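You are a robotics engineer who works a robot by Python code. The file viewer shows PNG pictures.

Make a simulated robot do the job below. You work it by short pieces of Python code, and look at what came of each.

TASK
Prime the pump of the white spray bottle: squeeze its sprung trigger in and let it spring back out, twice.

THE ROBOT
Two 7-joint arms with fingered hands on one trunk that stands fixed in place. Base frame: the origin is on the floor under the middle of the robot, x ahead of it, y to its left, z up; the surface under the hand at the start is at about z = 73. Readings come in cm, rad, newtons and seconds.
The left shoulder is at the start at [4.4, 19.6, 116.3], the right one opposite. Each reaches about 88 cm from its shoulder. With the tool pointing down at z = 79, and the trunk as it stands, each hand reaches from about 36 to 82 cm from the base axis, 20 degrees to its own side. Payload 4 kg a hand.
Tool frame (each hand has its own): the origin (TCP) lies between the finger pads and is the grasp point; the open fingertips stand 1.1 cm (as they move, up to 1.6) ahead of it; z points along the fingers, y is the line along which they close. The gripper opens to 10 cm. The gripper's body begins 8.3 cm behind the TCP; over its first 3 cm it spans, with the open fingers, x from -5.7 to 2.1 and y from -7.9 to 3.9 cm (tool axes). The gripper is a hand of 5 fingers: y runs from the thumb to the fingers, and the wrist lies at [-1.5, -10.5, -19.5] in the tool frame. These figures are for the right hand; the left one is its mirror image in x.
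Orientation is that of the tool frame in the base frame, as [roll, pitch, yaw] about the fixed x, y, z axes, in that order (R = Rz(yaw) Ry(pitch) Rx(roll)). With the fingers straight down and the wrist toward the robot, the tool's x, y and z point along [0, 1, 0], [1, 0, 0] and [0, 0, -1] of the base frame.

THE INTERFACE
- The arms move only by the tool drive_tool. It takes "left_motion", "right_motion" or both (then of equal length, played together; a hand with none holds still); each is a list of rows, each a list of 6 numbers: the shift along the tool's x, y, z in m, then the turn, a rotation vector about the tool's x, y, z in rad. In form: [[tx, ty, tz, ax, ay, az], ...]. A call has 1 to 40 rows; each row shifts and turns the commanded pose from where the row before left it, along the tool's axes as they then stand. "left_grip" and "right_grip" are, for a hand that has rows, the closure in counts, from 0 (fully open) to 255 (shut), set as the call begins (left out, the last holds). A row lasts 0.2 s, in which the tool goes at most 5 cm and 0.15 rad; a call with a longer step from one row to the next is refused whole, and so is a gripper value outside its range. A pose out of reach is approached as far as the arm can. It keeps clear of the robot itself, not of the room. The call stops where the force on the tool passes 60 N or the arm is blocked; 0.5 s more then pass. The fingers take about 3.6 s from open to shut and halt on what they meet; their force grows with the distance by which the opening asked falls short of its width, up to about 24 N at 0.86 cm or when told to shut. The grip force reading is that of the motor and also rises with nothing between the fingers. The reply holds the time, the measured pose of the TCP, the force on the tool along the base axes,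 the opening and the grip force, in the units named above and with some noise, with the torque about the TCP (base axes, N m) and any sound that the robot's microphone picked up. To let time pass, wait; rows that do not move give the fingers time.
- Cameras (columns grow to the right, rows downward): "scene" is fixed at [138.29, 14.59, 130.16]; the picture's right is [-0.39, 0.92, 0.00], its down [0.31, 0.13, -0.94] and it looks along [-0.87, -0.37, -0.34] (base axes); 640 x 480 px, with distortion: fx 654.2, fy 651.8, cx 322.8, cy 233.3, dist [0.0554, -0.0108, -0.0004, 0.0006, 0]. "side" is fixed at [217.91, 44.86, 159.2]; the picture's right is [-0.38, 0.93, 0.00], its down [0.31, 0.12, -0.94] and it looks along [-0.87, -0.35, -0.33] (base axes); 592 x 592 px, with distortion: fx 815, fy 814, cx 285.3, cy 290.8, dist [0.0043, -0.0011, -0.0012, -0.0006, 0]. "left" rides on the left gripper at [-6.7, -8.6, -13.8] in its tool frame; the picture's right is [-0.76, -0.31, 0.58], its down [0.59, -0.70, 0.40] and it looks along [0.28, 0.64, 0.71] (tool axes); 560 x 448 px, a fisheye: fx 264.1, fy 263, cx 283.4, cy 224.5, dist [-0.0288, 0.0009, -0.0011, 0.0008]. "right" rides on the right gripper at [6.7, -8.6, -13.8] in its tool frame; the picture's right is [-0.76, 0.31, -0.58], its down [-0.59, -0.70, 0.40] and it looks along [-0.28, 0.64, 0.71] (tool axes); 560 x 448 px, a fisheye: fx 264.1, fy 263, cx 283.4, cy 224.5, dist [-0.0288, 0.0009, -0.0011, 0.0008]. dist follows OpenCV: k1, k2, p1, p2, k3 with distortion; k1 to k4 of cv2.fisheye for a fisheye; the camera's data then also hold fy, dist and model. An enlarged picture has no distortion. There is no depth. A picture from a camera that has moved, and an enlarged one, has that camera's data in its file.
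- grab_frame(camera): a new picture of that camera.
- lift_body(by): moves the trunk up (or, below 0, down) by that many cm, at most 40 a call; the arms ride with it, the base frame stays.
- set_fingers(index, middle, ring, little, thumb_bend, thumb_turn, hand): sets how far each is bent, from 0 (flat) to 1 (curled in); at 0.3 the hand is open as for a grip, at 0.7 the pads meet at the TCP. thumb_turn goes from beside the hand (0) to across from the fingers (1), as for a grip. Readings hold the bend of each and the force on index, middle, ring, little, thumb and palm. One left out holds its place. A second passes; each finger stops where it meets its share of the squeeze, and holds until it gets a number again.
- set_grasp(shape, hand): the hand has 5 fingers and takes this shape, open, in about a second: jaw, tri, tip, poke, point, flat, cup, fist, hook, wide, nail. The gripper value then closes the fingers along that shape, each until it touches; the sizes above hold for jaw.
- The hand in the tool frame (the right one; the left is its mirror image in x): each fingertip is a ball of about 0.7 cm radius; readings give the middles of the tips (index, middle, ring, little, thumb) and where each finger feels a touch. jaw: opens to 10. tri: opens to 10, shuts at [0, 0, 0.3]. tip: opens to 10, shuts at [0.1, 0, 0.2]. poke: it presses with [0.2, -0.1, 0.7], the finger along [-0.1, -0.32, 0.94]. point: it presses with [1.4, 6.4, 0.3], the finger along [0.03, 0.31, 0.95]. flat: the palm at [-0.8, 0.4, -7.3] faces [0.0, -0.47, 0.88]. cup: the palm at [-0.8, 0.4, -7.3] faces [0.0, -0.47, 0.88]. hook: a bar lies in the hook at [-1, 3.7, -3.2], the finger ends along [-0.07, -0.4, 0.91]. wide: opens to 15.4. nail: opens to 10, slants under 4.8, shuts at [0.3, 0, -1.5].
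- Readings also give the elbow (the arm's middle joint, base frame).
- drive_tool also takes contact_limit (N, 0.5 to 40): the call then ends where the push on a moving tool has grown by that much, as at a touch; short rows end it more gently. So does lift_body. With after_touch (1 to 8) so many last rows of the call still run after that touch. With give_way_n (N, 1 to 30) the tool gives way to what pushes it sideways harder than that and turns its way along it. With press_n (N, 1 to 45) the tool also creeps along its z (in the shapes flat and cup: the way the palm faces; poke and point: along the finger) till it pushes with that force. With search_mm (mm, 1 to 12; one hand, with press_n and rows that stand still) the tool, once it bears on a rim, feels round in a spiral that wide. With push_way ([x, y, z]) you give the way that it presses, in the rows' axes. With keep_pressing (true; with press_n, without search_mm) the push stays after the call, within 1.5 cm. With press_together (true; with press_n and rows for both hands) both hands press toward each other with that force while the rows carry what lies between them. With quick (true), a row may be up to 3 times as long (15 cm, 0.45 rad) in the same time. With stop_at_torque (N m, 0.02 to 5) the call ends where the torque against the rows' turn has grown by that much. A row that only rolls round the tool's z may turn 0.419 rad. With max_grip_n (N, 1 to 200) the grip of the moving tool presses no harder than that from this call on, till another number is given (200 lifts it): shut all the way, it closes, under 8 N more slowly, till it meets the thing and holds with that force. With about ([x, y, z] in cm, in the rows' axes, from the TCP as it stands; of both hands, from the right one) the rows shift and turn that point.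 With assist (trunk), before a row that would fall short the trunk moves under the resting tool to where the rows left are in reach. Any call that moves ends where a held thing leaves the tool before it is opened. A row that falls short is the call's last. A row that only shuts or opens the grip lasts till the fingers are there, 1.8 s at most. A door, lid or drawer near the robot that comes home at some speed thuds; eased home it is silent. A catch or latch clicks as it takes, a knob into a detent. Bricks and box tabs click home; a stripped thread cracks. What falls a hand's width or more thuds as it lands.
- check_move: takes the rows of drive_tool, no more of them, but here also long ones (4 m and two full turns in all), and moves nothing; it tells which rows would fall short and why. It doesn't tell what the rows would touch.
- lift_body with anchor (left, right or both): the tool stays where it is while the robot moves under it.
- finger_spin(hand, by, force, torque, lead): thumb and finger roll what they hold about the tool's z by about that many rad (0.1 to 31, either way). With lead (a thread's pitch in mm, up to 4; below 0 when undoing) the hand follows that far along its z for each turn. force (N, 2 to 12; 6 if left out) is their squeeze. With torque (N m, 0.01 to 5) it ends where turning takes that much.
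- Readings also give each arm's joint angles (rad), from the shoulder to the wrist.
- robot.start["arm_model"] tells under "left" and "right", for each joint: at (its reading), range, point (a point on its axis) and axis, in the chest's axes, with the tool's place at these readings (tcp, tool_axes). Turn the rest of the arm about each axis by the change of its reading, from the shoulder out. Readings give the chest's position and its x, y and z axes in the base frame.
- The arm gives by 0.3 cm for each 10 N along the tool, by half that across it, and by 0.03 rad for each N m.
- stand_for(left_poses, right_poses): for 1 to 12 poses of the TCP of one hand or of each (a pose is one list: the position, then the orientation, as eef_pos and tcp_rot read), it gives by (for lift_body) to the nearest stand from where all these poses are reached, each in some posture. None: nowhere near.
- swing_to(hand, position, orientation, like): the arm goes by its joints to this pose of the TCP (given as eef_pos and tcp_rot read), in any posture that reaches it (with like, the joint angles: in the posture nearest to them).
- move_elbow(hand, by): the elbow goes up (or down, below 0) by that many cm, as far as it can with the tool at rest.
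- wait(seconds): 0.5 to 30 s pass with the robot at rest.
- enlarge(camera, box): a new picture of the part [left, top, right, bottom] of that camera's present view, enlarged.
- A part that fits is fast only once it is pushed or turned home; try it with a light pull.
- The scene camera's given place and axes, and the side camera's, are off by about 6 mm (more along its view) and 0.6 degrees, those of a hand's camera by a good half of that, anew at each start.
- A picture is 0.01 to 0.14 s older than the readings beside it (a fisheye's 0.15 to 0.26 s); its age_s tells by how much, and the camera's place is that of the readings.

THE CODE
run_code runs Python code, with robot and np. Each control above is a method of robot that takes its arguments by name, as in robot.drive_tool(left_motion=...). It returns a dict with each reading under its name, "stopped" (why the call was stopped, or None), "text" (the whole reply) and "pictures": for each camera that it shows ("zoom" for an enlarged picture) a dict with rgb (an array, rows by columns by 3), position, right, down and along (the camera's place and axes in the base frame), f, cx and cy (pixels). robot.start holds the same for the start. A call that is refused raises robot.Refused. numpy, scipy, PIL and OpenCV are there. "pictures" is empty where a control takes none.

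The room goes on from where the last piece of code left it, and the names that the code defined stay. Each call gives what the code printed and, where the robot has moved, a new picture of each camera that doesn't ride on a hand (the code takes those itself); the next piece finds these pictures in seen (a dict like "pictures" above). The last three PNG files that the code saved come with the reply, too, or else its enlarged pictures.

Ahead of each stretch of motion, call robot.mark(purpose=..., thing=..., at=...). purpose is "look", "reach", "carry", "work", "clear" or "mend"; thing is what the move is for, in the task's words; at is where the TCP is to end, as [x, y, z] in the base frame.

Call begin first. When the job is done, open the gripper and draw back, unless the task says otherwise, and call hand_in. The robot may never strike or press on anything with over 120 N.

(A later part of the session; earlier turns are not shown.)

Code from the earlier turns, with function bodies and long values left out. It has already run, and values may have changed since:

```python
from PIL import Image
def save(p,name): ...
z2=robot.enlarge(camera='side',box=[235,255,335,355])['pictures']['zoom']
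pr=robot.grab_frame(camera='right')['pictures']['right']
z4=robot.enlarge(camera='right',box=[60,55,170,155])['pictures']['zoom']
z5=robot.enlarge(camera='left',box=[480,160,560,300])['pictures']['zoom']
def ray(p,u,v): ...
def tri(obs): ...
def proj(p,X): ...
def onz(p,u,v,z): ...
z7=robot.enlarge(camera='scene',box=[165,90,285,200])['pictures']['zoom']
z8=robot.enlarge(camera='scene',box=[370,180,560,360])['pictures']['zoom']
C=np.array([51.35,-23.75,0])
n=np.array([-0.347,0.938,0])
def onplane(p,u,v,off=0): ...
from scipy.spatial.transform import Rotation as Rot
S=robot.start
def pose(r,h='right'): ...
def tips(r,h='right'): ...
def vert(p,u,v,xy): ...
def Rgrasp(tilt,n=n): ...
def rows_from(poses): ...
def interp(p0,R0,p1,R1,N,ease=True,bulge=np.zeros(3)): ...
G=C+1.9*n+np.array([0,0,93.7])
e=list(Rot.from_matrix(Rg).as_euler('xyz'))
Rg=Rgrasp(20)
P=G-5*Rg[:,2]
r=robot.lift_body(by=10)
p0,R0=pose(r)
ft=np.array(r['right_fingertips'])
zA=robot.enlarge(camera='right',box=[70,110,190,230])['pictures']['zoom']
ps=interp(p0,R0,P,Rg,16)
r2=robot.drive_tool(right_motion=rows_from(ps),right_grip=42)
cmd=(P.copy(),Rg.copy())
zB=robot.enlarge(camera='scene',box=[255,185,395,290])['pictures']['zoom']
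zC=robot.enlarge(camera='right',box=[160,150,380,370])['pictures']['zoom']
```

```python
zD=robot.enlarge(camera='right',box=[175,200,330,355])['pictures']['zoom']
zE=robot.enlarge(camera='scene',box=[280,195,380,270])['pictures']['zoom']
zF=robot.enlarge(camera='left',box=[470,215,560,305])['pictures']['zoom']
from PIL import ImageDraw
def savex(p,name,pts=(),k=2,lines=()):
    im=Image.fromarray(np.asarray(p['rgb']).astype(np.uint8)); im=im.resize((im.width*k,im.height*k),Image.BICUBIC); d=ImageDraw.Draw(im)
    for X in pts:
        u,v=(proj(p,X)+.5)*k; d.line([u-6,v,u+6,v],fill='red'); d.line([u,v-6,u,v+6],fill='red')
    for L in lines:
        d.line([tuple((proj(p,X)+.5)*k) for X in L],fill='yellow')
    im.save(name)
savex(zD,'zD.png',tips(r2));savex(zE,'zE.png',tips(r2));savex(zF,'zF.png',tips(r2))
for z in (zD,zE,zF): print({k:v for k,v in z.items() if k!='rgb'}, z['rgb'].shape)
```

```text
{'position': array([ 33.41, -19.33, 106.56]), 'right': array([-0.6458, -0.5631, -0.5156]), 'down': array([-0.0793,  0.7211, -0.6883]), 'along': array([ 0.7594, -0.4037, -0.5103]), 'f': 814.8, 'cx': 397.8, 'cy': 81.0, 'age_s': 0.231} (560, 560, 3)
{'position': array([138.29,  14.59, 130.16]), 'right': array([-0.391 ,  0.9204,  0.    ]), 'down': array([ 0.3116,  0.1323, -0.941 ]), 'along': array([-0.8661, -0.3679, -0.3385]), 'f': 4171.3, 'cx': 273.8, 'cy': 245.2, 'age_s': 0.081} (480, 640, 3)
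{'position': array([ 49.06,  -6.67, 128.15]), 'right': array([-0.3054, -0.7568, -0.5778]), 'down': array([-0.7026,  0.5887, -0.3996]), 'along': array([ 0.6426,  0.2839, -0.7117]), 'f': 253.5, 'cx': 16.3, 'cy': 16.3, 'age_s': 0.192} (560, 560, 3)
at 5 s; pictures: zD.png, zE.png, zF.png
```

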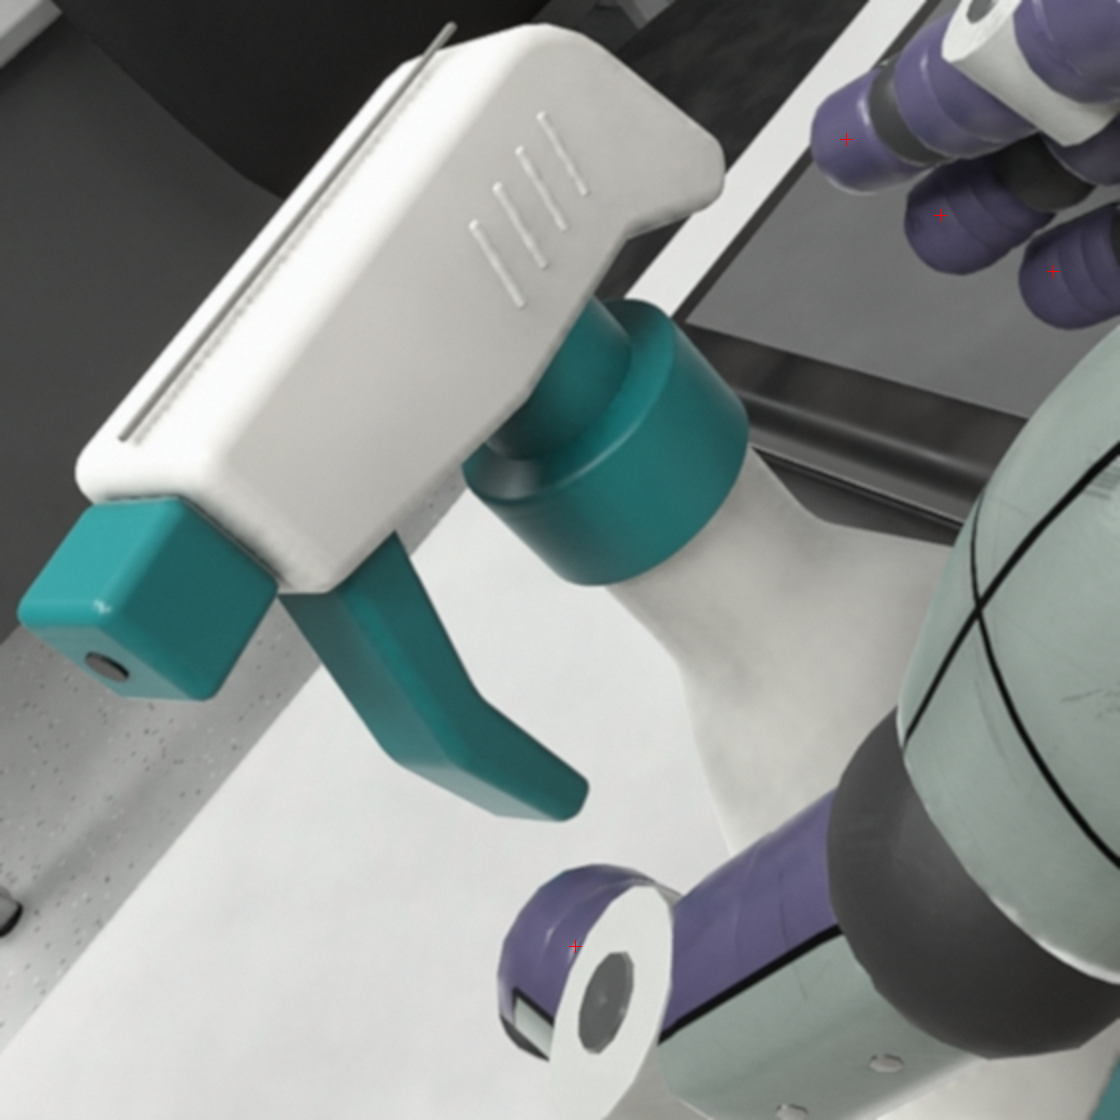

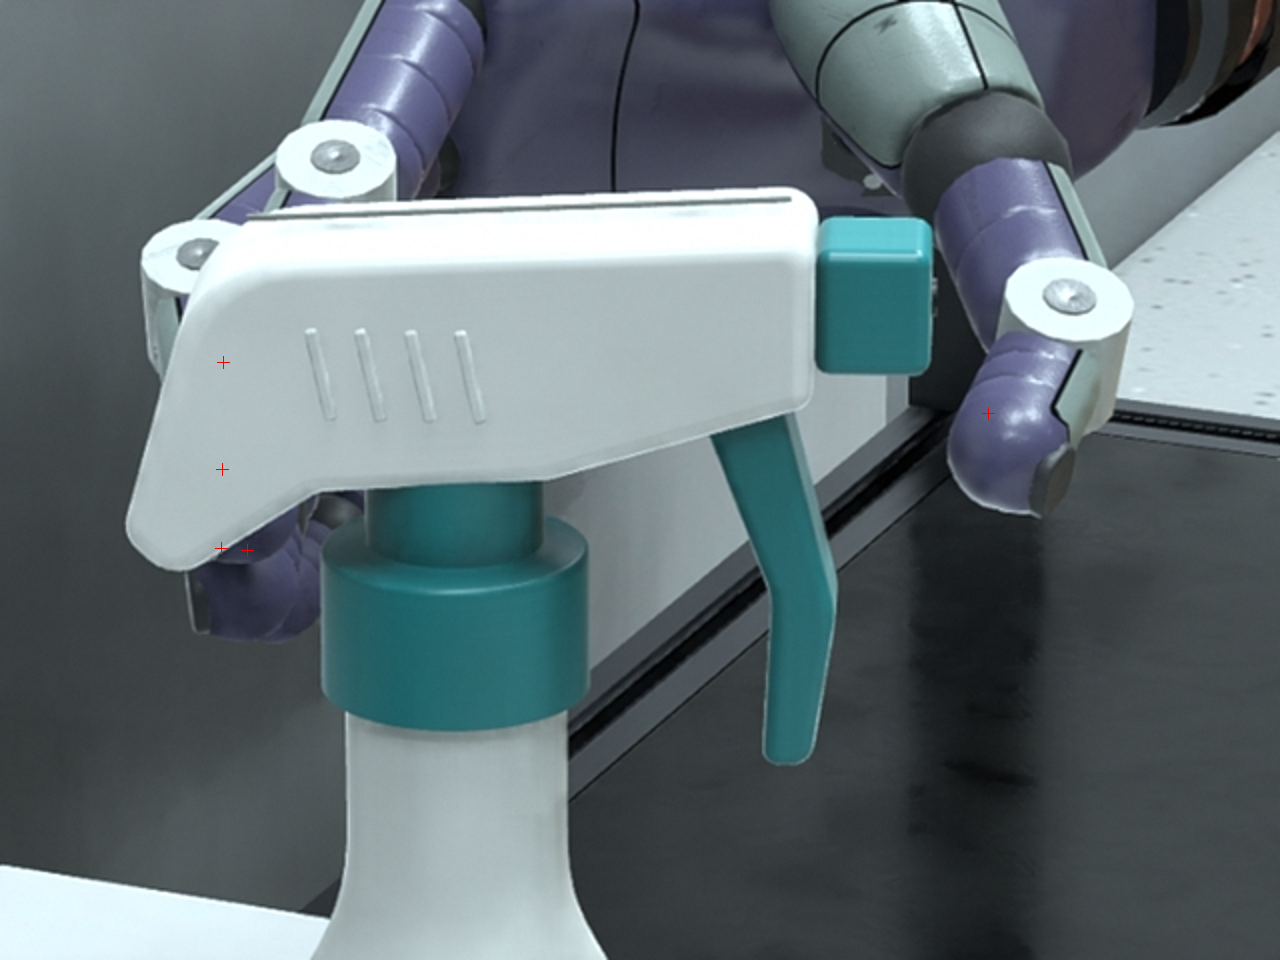

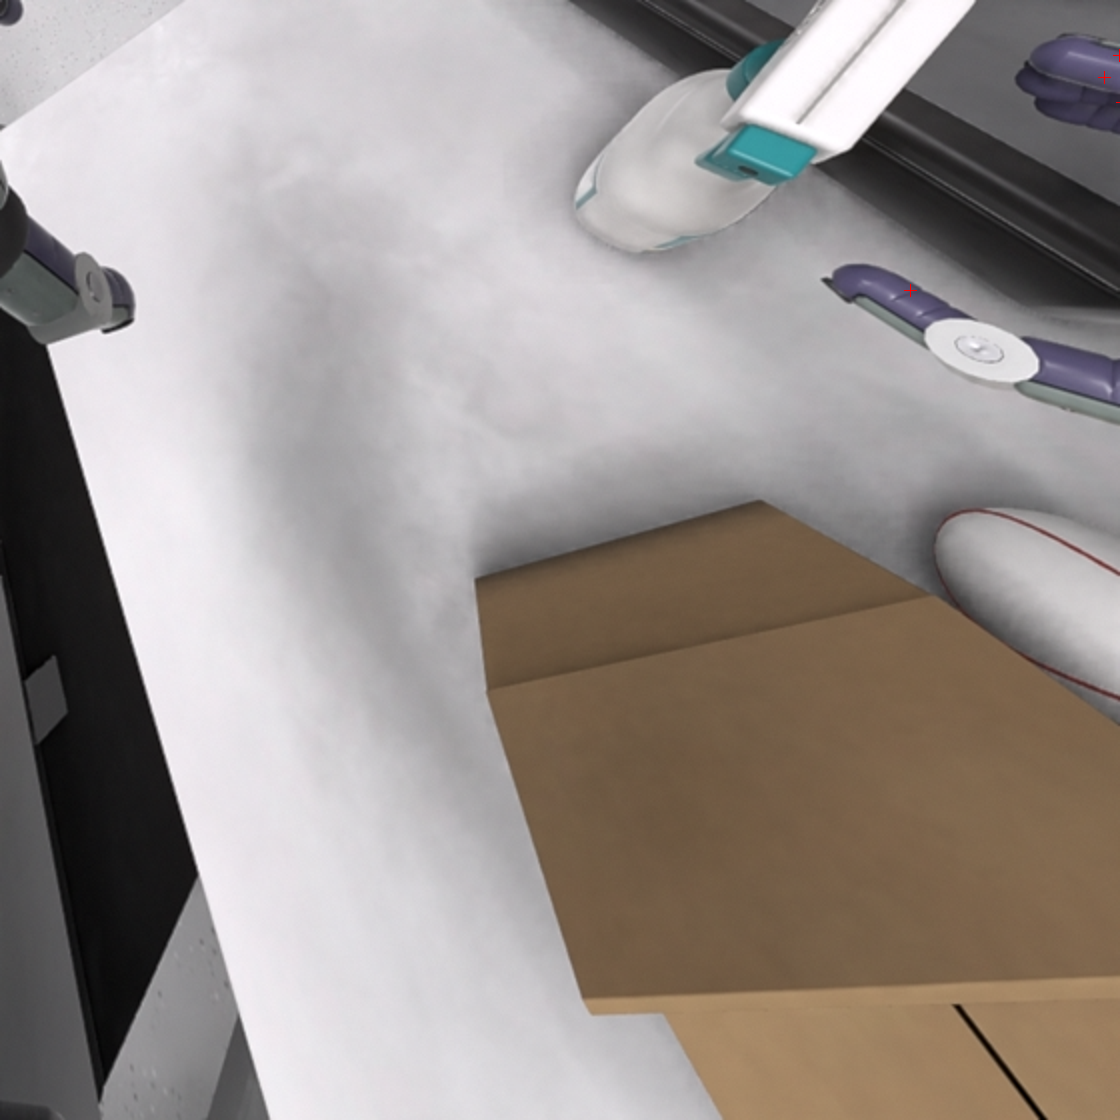

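```python
from scipy.optimize import least_squares
h=lambda u,v:(u/2-.25,v/2-.25)
cams={'scene':0,'side':1,'right':2,'left':3}
def corr(p,c):
    B=np.c_[p['right'],p['down'],p['along']]; B2=B@Rot.from_rotvec(c[3:]).as_matrix()
    q=dict(p); q['position']=p['position']+B@c[:3]; q['right'],q['down'],q['along']=B2.T; return q
names=['cx','cy','psi','sSF','sSR','zS','sN','zN','w','sKB','zKB','sKF','zKF','sTB','zTB','sTF','zTF','zC']
v0=[51.3,-23.6,np.radians(110.3),4,-2.7,100.2,5.8,99,.6,3.9,95.2,4.6,95.2,3.8,93.1,4.4,93.1,94.8]
free={'IP':[43,-19,97],'PIP':[44,-29,98],'b1':[36.2,1.8,73],'b2':[36.2,-14.5,73],'b3':[36.3,1.7,88],'b4':[36.3,-14.5,88]}
T0=tips(S);T2=tips(r2);TL=tips(S,'left')
def pts(x):
    m=dict(zip(names,x[24:24+len(names)])); nn=np.array([np.cos(m['psi']),np.sin(m['psi']),0]); aa=np.array([nn[1],-nn[0],0])
    f=lambda s,l,z:np.array([m['cx'],m['cy'],z])+s*nn+l*aa
    Pn=dict(SF=f(m['sSF'],0,m['zS']),SR=f(m['sSR'],0,m['zS']),NZ=f(m['sN'],0,m['zN']),COL=f(0,0,m['zC']))
    for k in ('KB','KF','TB','TF'):
        Pn[k+'+']=f(m['s'+k],m['w'],m['z'+k]);Pn[k+'-']=f(m['s'+k],-m['w'],m['z'+k])
    for i,k in enumerate(free): Pn[k]=x[24+len(names)+3*i:][:3]
    for i in range(5): Pn['t0%d'%i]=T0[i];Pn['t2%d'%i]=T2[i];Pn['tl%d'%i]=TL[i]
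    return Pn,m,f
obs=[('SF','right',zD,h(123,438),.04),('SF','scene',zE,h(790,199),.04),('SF','left',zF,h(799,123),.1),('SF','right',zA,(128,202),.12),('SF','right',z4,(225,196),.12),('SF','side',z2,(364,106),.08),
('SR','right',zD,h(452,25),.04),('SR','scene',zE,h(247,217),.04),('SR','right',zA,(355,297),.12),('SR','right',z4,(479,345),.12),('SR','side',z2,(193,113),.1),
('NZ','right',zD,h(106,666),.04),('NZ','scene',zE,h(935,298),.04),('NZ','left',zF,h(749,171),.1),('NZ','left',z5,(484,120),.15),
('COL','scene',zE,h(455,618),.04),('COL','right',zD,h(607,442),.06),('COL','right',z4,(391,413),.15),
('KB-','right',zD,h(479,695),.06),('TB-','right',zD,h(590,785),.06),('TF-','right',zD,h(572,822),.06),('KF-','right',zD,h(462,768),.06),('KF+','right',zD,h(390,758),.06),('TF+','right',zD,h(498,817),.06),
('KB+','scene',zE,h(772,598),.06),('KF+','scene',zE,h(834,605),.06),('TF+','scene',zE,h(813,765),.06),('TB+','scene',zE,h(762,764),.06),
('t24','scene',zE,h(1007,452),.1),('t24','right',zD,h(572,945),.15),('t24','left',zF,h(878,285),.2),('t20','right',zD,h(862,141),.1),('t21','right',zD,h(957,222),.1),('t22','right',zD,h(1070,277),.1),('t22','scene',zE,h(245,585),.15),
('t00','scene',z7,(274,423),.2),('t01','scene',z7,(232,432),.2),('t04','scene',z7,(407,364),.2),('tl0','scene',z8,(272,119),.3),('tl1','scene',z8,(308,135),.3),
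('IP','right',zD,h(606,1001),.04),('IP','scene',zE,h(1069,296),.04),('IP','left',zF,h(980,347),.08),('PIP','scene',zE,h(335,156),.04),('PIP','right',zC,(386,121),.06),
('b1','left',zF,h(476,579),.2),('b1','scene',z8,(378,458),.2),('b1','left',z5,(291,362),.2),('b2','left',zF,h(762,500),.2),('b2','scene',z8,(137,411),.2),('b2','left',z5,(453,323),.2),
('b3','left',zF,h(487,690),.2),('b3','scene',z8,(397,242),.2),('b3','left',z5,(301,452),.2),('b4','left',zF,h(929,596),.2),('b4','scene',z8,(146,206),.2)]
sig=np.r_[[.6]*3,[.01]*3,[.6]*3,[.01]*3,[.3]*3,[.006]*3,[.3]*3,[.006]*3]
def res(x,show=False):
    Pn,m,f=pts(x); out=list(x[:24]/sig)
    for k,c,p,uv,s in obs:
        o,d=ray(corr(p,x[6*cams[c]:][:6]),*uv); e=np.cross(Pn[k]-o,d); out+=list(e/s)
        if show and np.linalg.norm(e)>1.5*s: print(k,c,round(np.linalg.norm(e),2))
    return np.array(out)
x0=np.r_[np.zeros(24),v0,np.array(list(free.values())).ravel()]
sol=least_squares(res,x0,loss='soft_l1'); X=sol.x; res(X,True)
sd_=np.sqrt(np.diag(np.linalg.inv(sol.jac.T@sol.jac)))
Pn,m,fb=pts(X)
for i,k in enumerate(names): print(k,round(m[k],3),'+-',round(sd_[24+i],3))
print(np.degrees(m['psi'])); print(X[:24].reshape(4,6).round(3))
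p2,R2=pose(r2)
for k in free: print(k,Pn[k].round(2),(R2.T@(Pn[k]-p2)).round(2))
cc=lambda p,c:corr(p,X[6*cams[c]:][:6])
print('flap top',tri([(cc(zF,'left'),*h(585,1000)),(cc(z8,'scene'),415,82)]))
C=fb(0,0,0); n=fb(1,0,0)-C; a=fb(0,1,0)-C
for name,(u,v,off) in dict(tail_bot=(175,570,1.1),tail_back=(126,528,1.1),tail_in=(315,491,1.1),col_l=(322,618,0),col_r=(588,618,0),col_bot=(455,731,1.6),col_top=(455,597,1.6),neck_l=(346,780,0),neck_r=(567,780,0),neck_bot=(343,880,0),sh=(312,958,0),noz_bot=(928,375,.8)).items():
    print(name,onplane(cc(zE,'scene'),*h(u,v),off))
```

```text
SF right 0.12
SF scene 0.17
SR right 0.19
SR scene 0.14
SR side 0.25
KF+ scene 0.11
cx 50.999 +- 0.074
cy -23.899 +- 0.062
psi 1.914 +- 0.011
sSF 4.061 +- 0.054
sSR -2.488 +- 0.055
zS 99.877 +- 0.109
sN 5.809 +- 0.054
zN 98.829 +- 0.073
w 0.582 +- 0.049
sKB 3.908 +- 0.064
zKB 95.146 +- 0.086
sKF 4.647 +- 0.058
zKF 94.977 +- 0.095
sTB 3.816 +- 0.071
zTB 93.009 +- 0.088
sTF 4.369 +- 0.059
zTF 93.056 +- 0.086
zC 94.607 +- 0.071
109.64125173576917
[[ 0.659  0.23  -0.356  0.006 -0.008  0.003]
 [ 0.028  0.011  0.101 -0.     0.002  0.009]
 [-0.225  0.08   0.216  0.006  0.001 -0.007]
 [ 0.236 -0.026 -0.336 -0.     0.007 -0.002]]
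IP [ 43.08 -18.9   97.01] [ 0.78 -5.66 -1.78]
PIP [ 45.02 -28.26  98.33] [ 1.53  3.79 -3.57]
b1 [35.74  1.32 72.98] [-21.77 -27.16   6.55]
b2 [ 35.69 -14.97  72.97] [-23.72 -11.9    1.18]
b3 [36.19  1.28 88.3 ] [ -7.22 -26.97   1.71]
b4 [ 36.18 -14.66  88.26] [ -9.15 -12.03  -3.49]
flap top (array([33.86,  1.27, 97.99]), [0.0, 0.0])
tail_bot (-3.33, 95.58)
tail_back (-3.91, 96.11)
tail_in (-1.61, 96.63)
col_l (-1.66, 94.59)
col_r (1.61, 94.65)
col_bot (0.09, 93.75)
col_top (0.11, 95.48)
neck_l (-1.39, 92.46)
neck_r (1.34, 92.52)
neck_bot (-1.45, 91.13)
sh (-1.85, 90.07)
noz_bot (5.75, 98.13)
at 5 s; pictures: none, as the robot has not moved
```

```python
names.append('zSR'); v0.append(99.7)
_pts=pts
def pts(x):
    Pn,m,f=_pts(x); Pn['SR']=f(m['sSR'],0,m['zSR']); return Pn,m,f
x0=np.r_[np.zeros(24),v0,np.array(list(free.values())).ravel()]
sol=least_squares(res,x0,loss='soft_l1'); X=sol.x; res(X,True)
Pn,m,fb=pts(X); print({k:round(v,2) for k,v in m.items()},np.degrees(m['psi']))
C=fb(0,0,0); n=fb(1,0,0)-C; a=fb(0,1,0)-C
for name,(u,v,off) in dict(tail_bot=(175,570,1.1),tail_in=(315,491,1.1),col_bot=(455,731,1.6),col_top=(455,597,1.6)).items():
    print(name,onplane(cc(zE,'scene'),*h(u,v),off))
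print(p2,p2+R2@[6.7,-8.6,-13.8],zD['position'],zC['position'],cmd[0],cmd[0]+cmd[1]@[6.7,-8.6,-13.8])
g=robot.grab_frame(camera='right'); print(g['text'],g['pictures']['right']['position'])
pS,RS=pose(S); print(RS.T@(pr['position']-pS),R0.T@(zA['position']-p0),R2.T@(zD['position']-p2))
Rg2=Rgrasp(20,n)@Rot.from_rotvec([0,0,0.03]).as_matrix()
G=fb(1.45,-0.15,93.8)
for t in r2['right_fingertips']:
    q=G+Rg2@t-C; print(round(q@n,2),round(q@a,2),round(q[2],2))
print(G,R2.T@(G-p2))
print(robot.check_move(right_motion=rows_from(interp(p2,R2,G,Rg2,7)))['text'])
print('flap corner in tool',Rg2.T@(np.array([33.9,-14.7,98])-G))
```

```text
KF+ scene 0.1
t24 right 0.24
{'cx': np.float64(51.02), 'cy': np.float64(-23.87), 'psi': np.float64(1.91), 'sSF': np.float64(4.04), 'sSR': np.float64(-2.52), 'zS': np.float64(100.07), 'sN': np.float64(5.79), 'zN': np.float64(98.87), 'w': np.float64(0.58), 'sKB': np.float64(3.91), 'zKB': np.float64(95.18), 'sKF': np.float64(4.65), 'zKF': np.float64(95.02), 'sTB': np.float64(3.83), 'zTB': np.float64(93.04), 'sTF': np.float64(4.38), 'zTF': np.float64(93.09), 'zC': np.float64(94.62), 'zSR': np.float64(99.71)} 109.60266853583951
tail_bot (-3.33, 95.57)
tail_in (-1.62, 96.62)
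col_bot (0.1, 93.76)
col_top (0.11, 95.49)
[ 46.36 -23.72  95.67] [ 33.3497926  -19.36837295 106.67399225] [ 33.41 -19.33 106.56] [ 33.41 -19.33 106.56] [ 46.28409901 -23.59796049  95.41010072] [ 33.28724564 -19.23636165 106.42591925]
taken [ 33.41 -19.33 106.56]
[  6.65050325  -8.73011911 -13.69482847] [  6.46047932  -8.73805711 -13.80739168] [  6.61661453  -8.61506063 -13.69554097]
-3.32 0.2 94.12
-3.35 -0.27 92.52
-3.42 -1.18 91.11
-3.21 -3.31 90.31
6.32 0.19 93.83
[ 50.38776498 -22.55479087  93.8       ] [-0.33271789  0.30598398  4.56871707]
every row is in reach
right fingertips at the last pose, as now bent (base frame): [[52.2, -27.0, 94.1], [51.8, -27.2, 92.4], [51.0, -27.5, 91.0], [48.8, -28.0, 90.2], [48.9, -17.8, 93.7]]
flap corner in tool [ -0.85196288 -12.91136623 -13.555623  ]
at 5 s; pictures: scene, side
```

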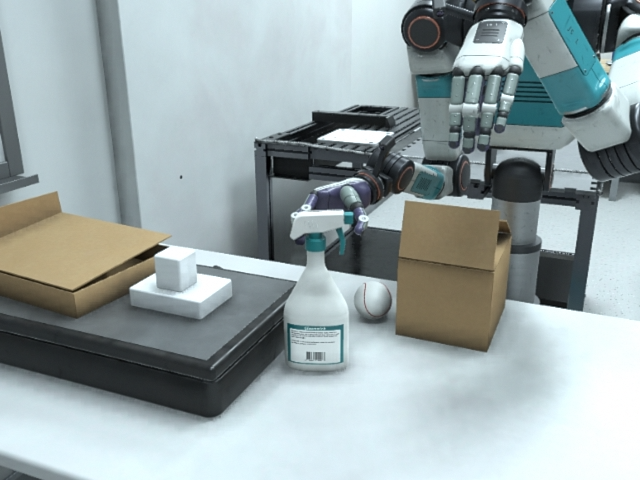

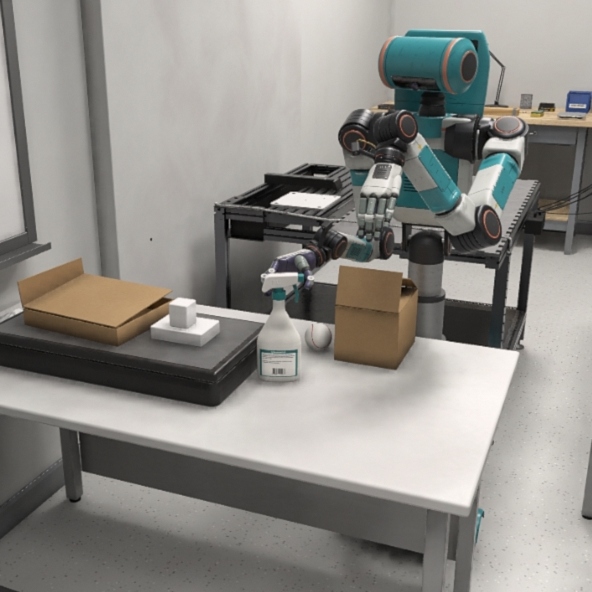

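```python
robot.mark(purpose='reach',thing='trigger of the white spray bottle',at=[float(v) for v in G])
pc=p2+np.array([0.03,0.02,-0.08])
r3=robot.drive_tool(right_motion=rows_from(interp(pc,R2,G,Rg2,8,bulge=np.array([0,0,-0.35]))),contact_limit=5)
def show(r):
    print('\n'.join(l for l in r['text'].split('\n') if not l.startswith(('left','trunk','chest'))))
    for t in tips(r):
        q=t-C; print('  s,a,z',round(q@n,2),round(q@a,2),round(q[2],2))
def look(r,tag):
    e=robot.enlarge(camera='scene',box=[280,195,380,270])['pictures']['zoom']
    d=robot.enlarge(camera='right',box=[170,160,380,370])['pictures']['zoom']
    f=robot.enlarge(camera='left',box=[495,225,555,280])['pictures']['zoom']
    L=[[Pn['KB+'],Pn['TB+'],Pn['TF+'],Pn['KF+']],[Pn['SF'],Pn['SR']]]
    savex(cc(e,'scene'),tag+'e.png',tips(r),lines=L);savex(cc(d,'right'),tag+'d.png',tips(r));savex(cc(f,'left'),tag+'f.png',tips(r),k=1)
    return e,d,f
show(r3); v3=look(r3,'a')
```

```text
time: 8.6
right_eef_pos: [50.29, -22.71, 93.66]
right_tcp_rot: [-3.057, -1.219, 0.255]
right_wrist_force: [-0.6, 0.3, 0.5]
right_ft_torque: [0.02, 0.01, -0.02]
right_gripper_width: 8.34
right_gripper_force: 0.1
right_shape: jaw
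right_bend: [0.37, 0.37, 0.36, 0.37, 0.37, 0.98]
right_finger forces: [0.0, 0.0, 0.1, 0.0, 0.0, 0.0]
right_fingertips: [[0.56, 4.76, 0.22], [-1.1, 4.84, 0.33], [-2.73, 4.95, -0.05], [-4.22, 4.79, -1.78], [0.0, -4.87, 0.31]]
right_joint angles: [-0.202, 0.033, -0.042, 2.128, -0.559, -0.724, 1.955]
right_elbow: [-1.91, -20.59, 92.18]
right joints allow a turn about the tool's z of: [0.698, -5.236]
  s,a,z -3.44 0.07 93.97
  s,a,z -3.47 -0.4 92.37
  s,a,z -3.53 -1.32 90.97
  s,a,z -3.33 -3.45 90.17
  s,a,z 6.21 0.03 93.7
at 9 s; pictures: scene, side, ae.png, ad.png, af.png
```

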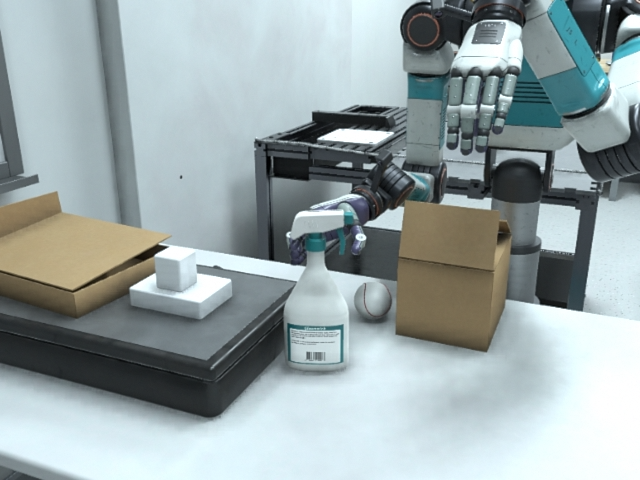

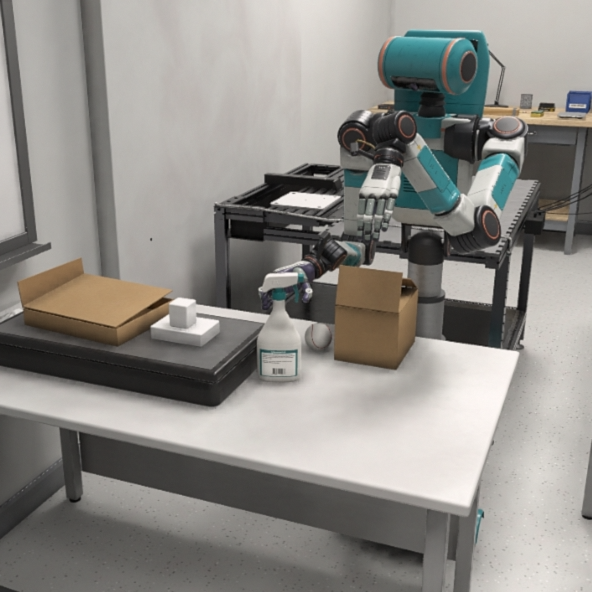

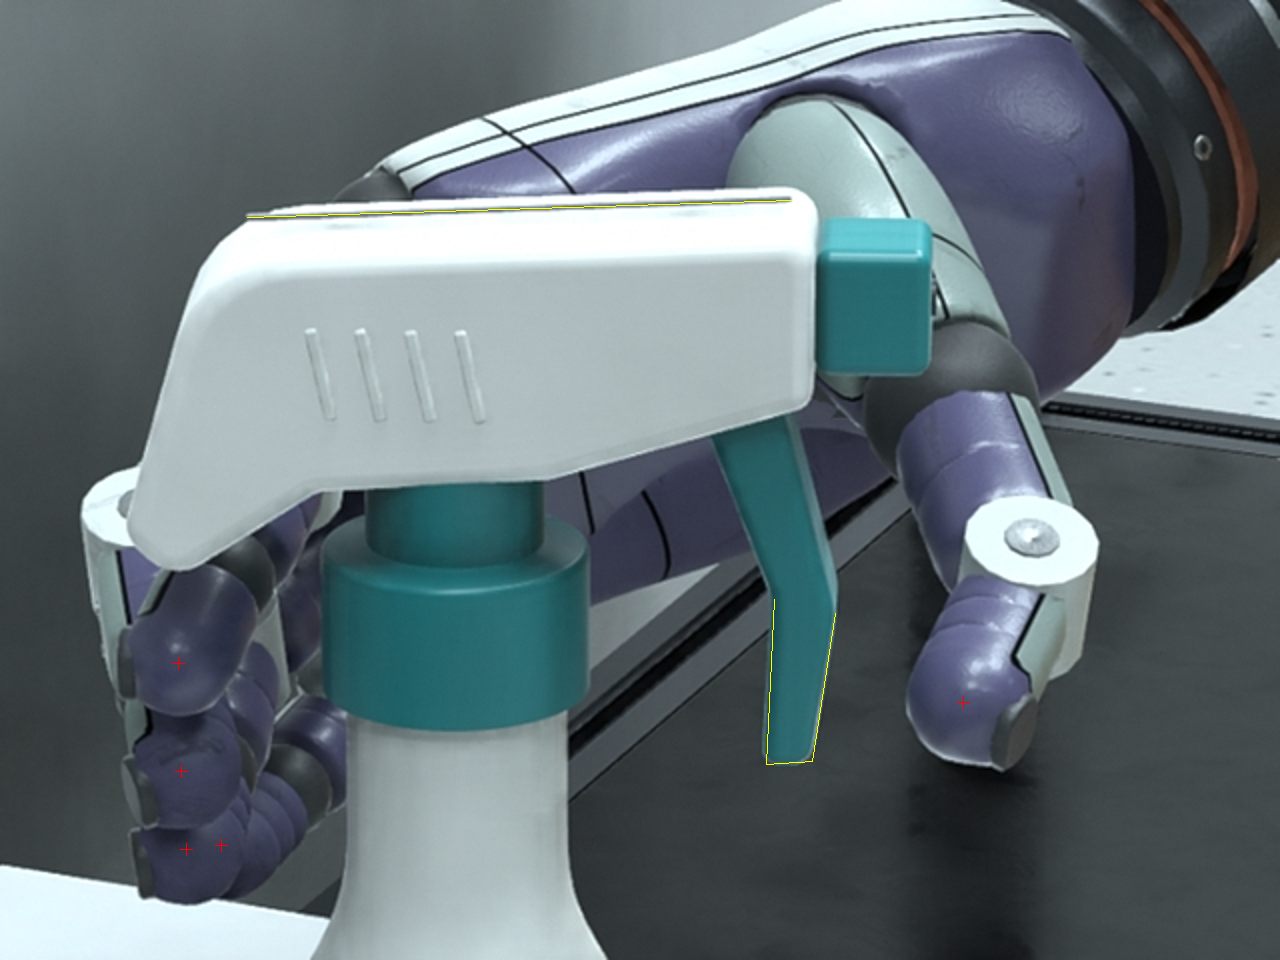

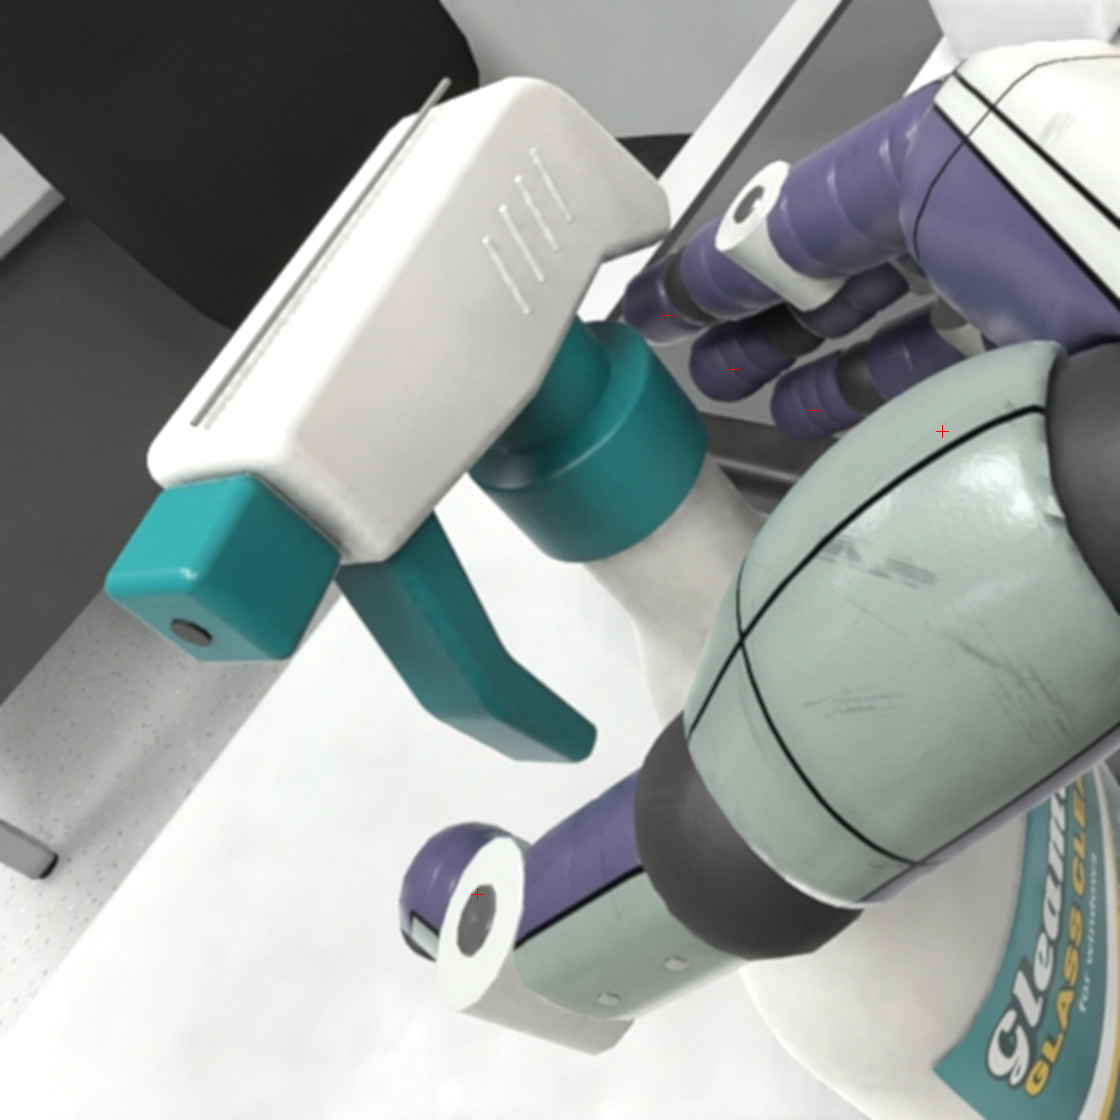

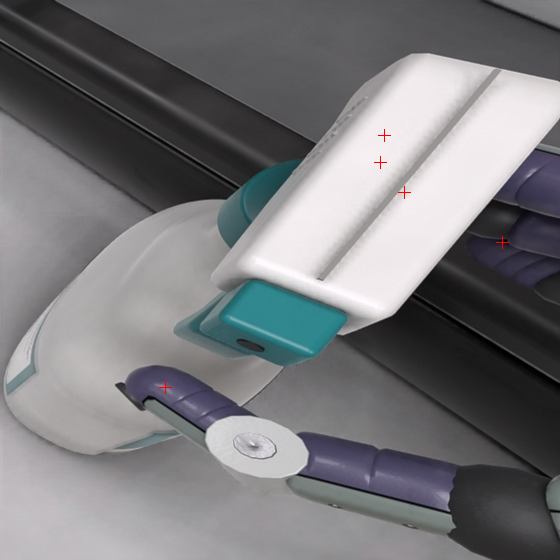

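```python
robot.mark(purpose='reach',thing='trigger and neck of the white spray bottle',at=[float(v) for v in G])
r4=robot.set_fingers(hand='right',index=0.46,middle=0.485,thumb_bend=0.46)
show(r4); v4=look(r4,'b')
```

```text
time: 10.5
right_eef_pos: [50.17, -22.65, 93.81]
right_tcp_rot: [-3.057, -1.221, 0.252]
right_wrist_force: [-1.3, 1.7, 1.3]
right_mean force: [-0.08, 0.49, -0.12]
right_ft_torque: [-0.03, 0.01, 0.02]
right_gripper_width: 6.21
right_gripper_force: 1.6
right_shape: fingers
right_bend: [0.43, 0.48, 0.36, 0.37, 0.43, 0.99]
right_finger forces: [0.0, 0.9, 0.1, 0.0, 2.0, 0.0]
right_fingertips: [[0.67, 4.04, 0.43], [-1.06, 3.5, 0.37], [-2.73, 4.95, -0.05], [-4.22, 4.79, -1.78], [0.23, -3.74, 0.39]]
right_touch: [-, [-1.05, 2.9, 0.51], -, -, [0.25, -3.05, 0.26]]
right_joint angles: [-0.201, 0.028, -0.04, 2.126, -0.562, -0.723, 1.953]
right_elbow: [-2.23, -20.48, 92.36]
  s,a,z -2.63 0.2 94.18
  s,a,z -2.03 -0.44 92.59
  s,a,z -3.43 -1.42 91.12
  s,a,z -3.22 -3.55 90.31
  s,a,z 5.16 0.1 94.0
at 10 s; pictures: scene, side, be.png, bd.png, bf.png
```

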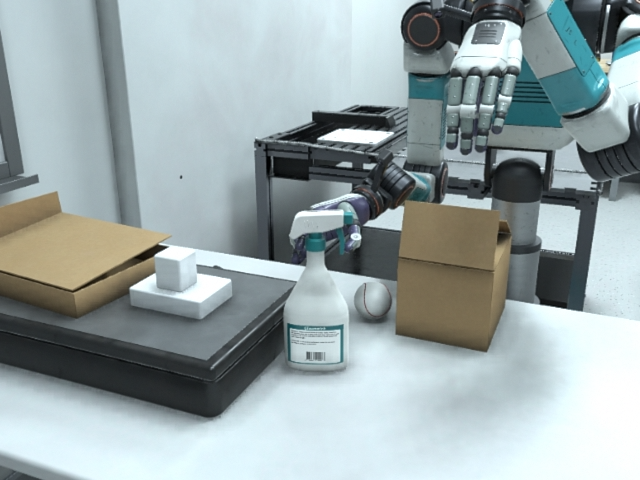

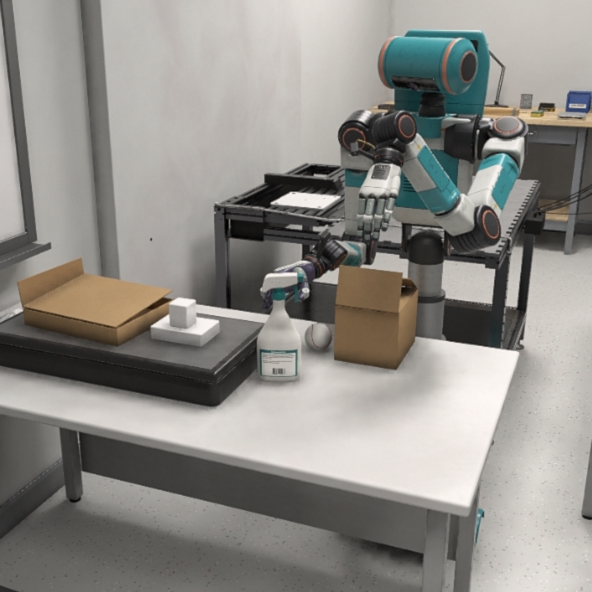

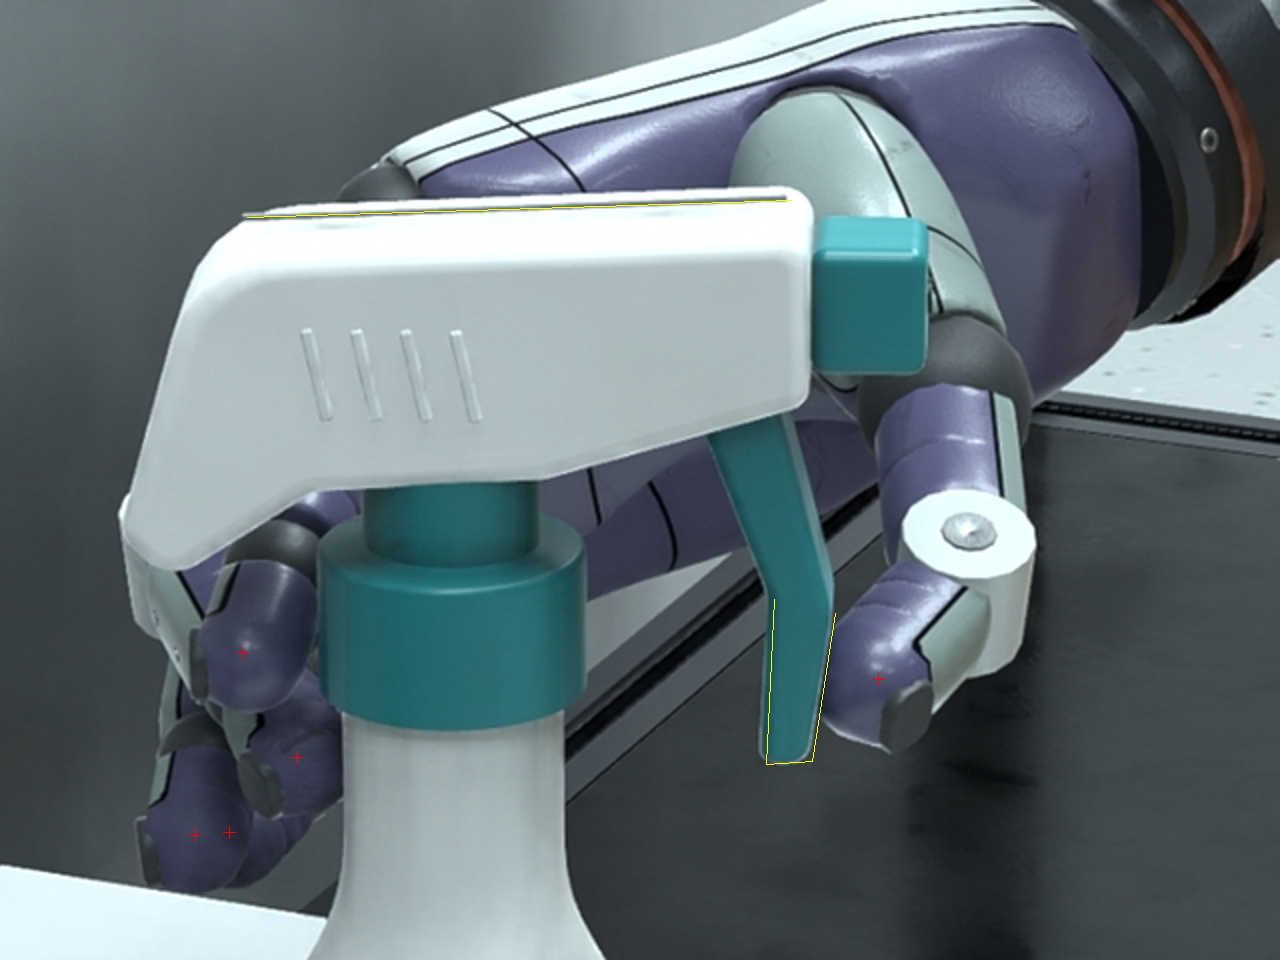

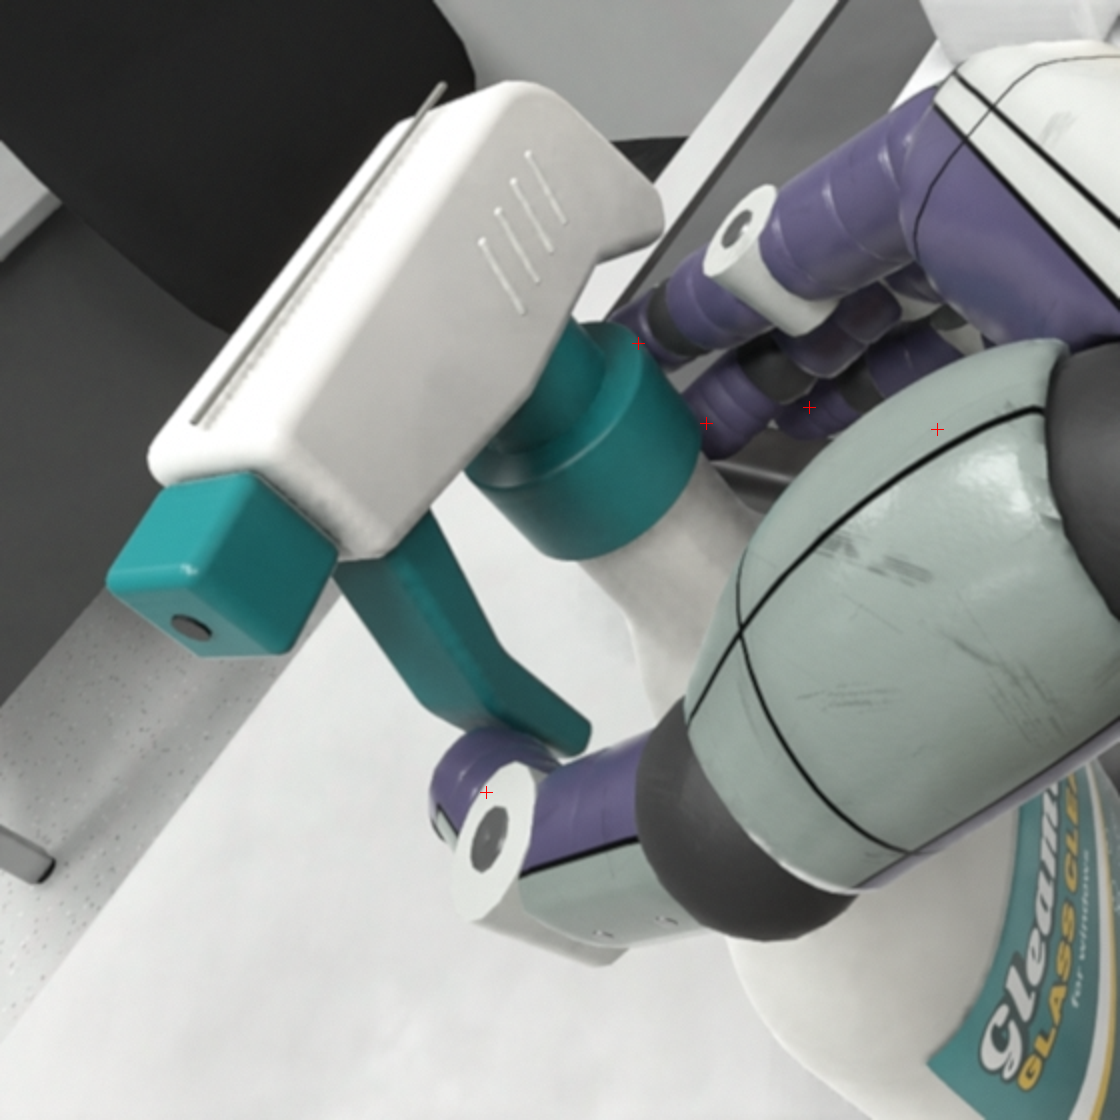

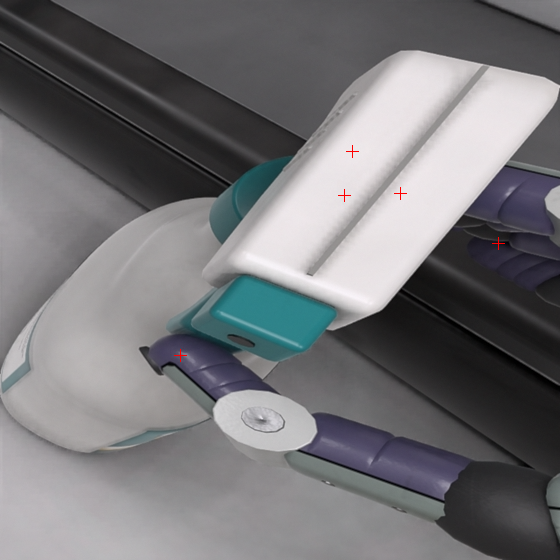

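```python
robot.mark(purpose='work',thing='sprung trigger of the white spray bottle: first squeeze',at=[float(v) for v in G])
r5=robot.set_fingers(hand='right',index=0.485,middle=0.505,thumb_bend=0.66)
show(r5); v5=look(r5,'c')
```

```text
time: 12.4
right_eef_pos: [50.25, -22.77, 93.62]
right_tcp_rot: [-3.062, -1.222, 0.254]
right_wrist_force: [0.7, 2.2, 0.1]
right_mean force: [-0.46, 0.06, 0.03]
right_ft_torque: [-0.11, -0.05, 0.02]
right_gripper_width: 6.04
right_gripper_force: 4.8
right_shape: fingers
right_bend: [0.43, 0.51, 0.36, 0.37, 0.44, 0.99]
right_finger forces: [0.0, 4.4, 0.1, 0.0, 5.8, 0.0]
right_fingertips: [[0.67, 4.04, 0.43], [-1.02, 3.08, 0.3], [-2.73, 4.95, -0.05], [-4.22, 4.79, -1.78], [0.19, -3.5, 0.33]]
right_touch: [-, [-1.18, 2.71, 0.56], -, -, [0.31, -3.04, 0.34]]
right_joint angles: [-0.202, 0.028, -0.037, 2.126, -0.564, -0.721, 1.953]
right_elbow: [-2.23, -20.48, 92.36]
  s,a,z -2.77 0.23 93.99
  s,a,z -1.76 -0.46 92.48
  s,a,z -3.57 -1.39 90.94
  s,a,z -3.36 -3.53 90.13
  s,a,z 4.79 0.07 93.78
at 13 s; pictures: scene, side, ce.png, cd.png, cf.png
```

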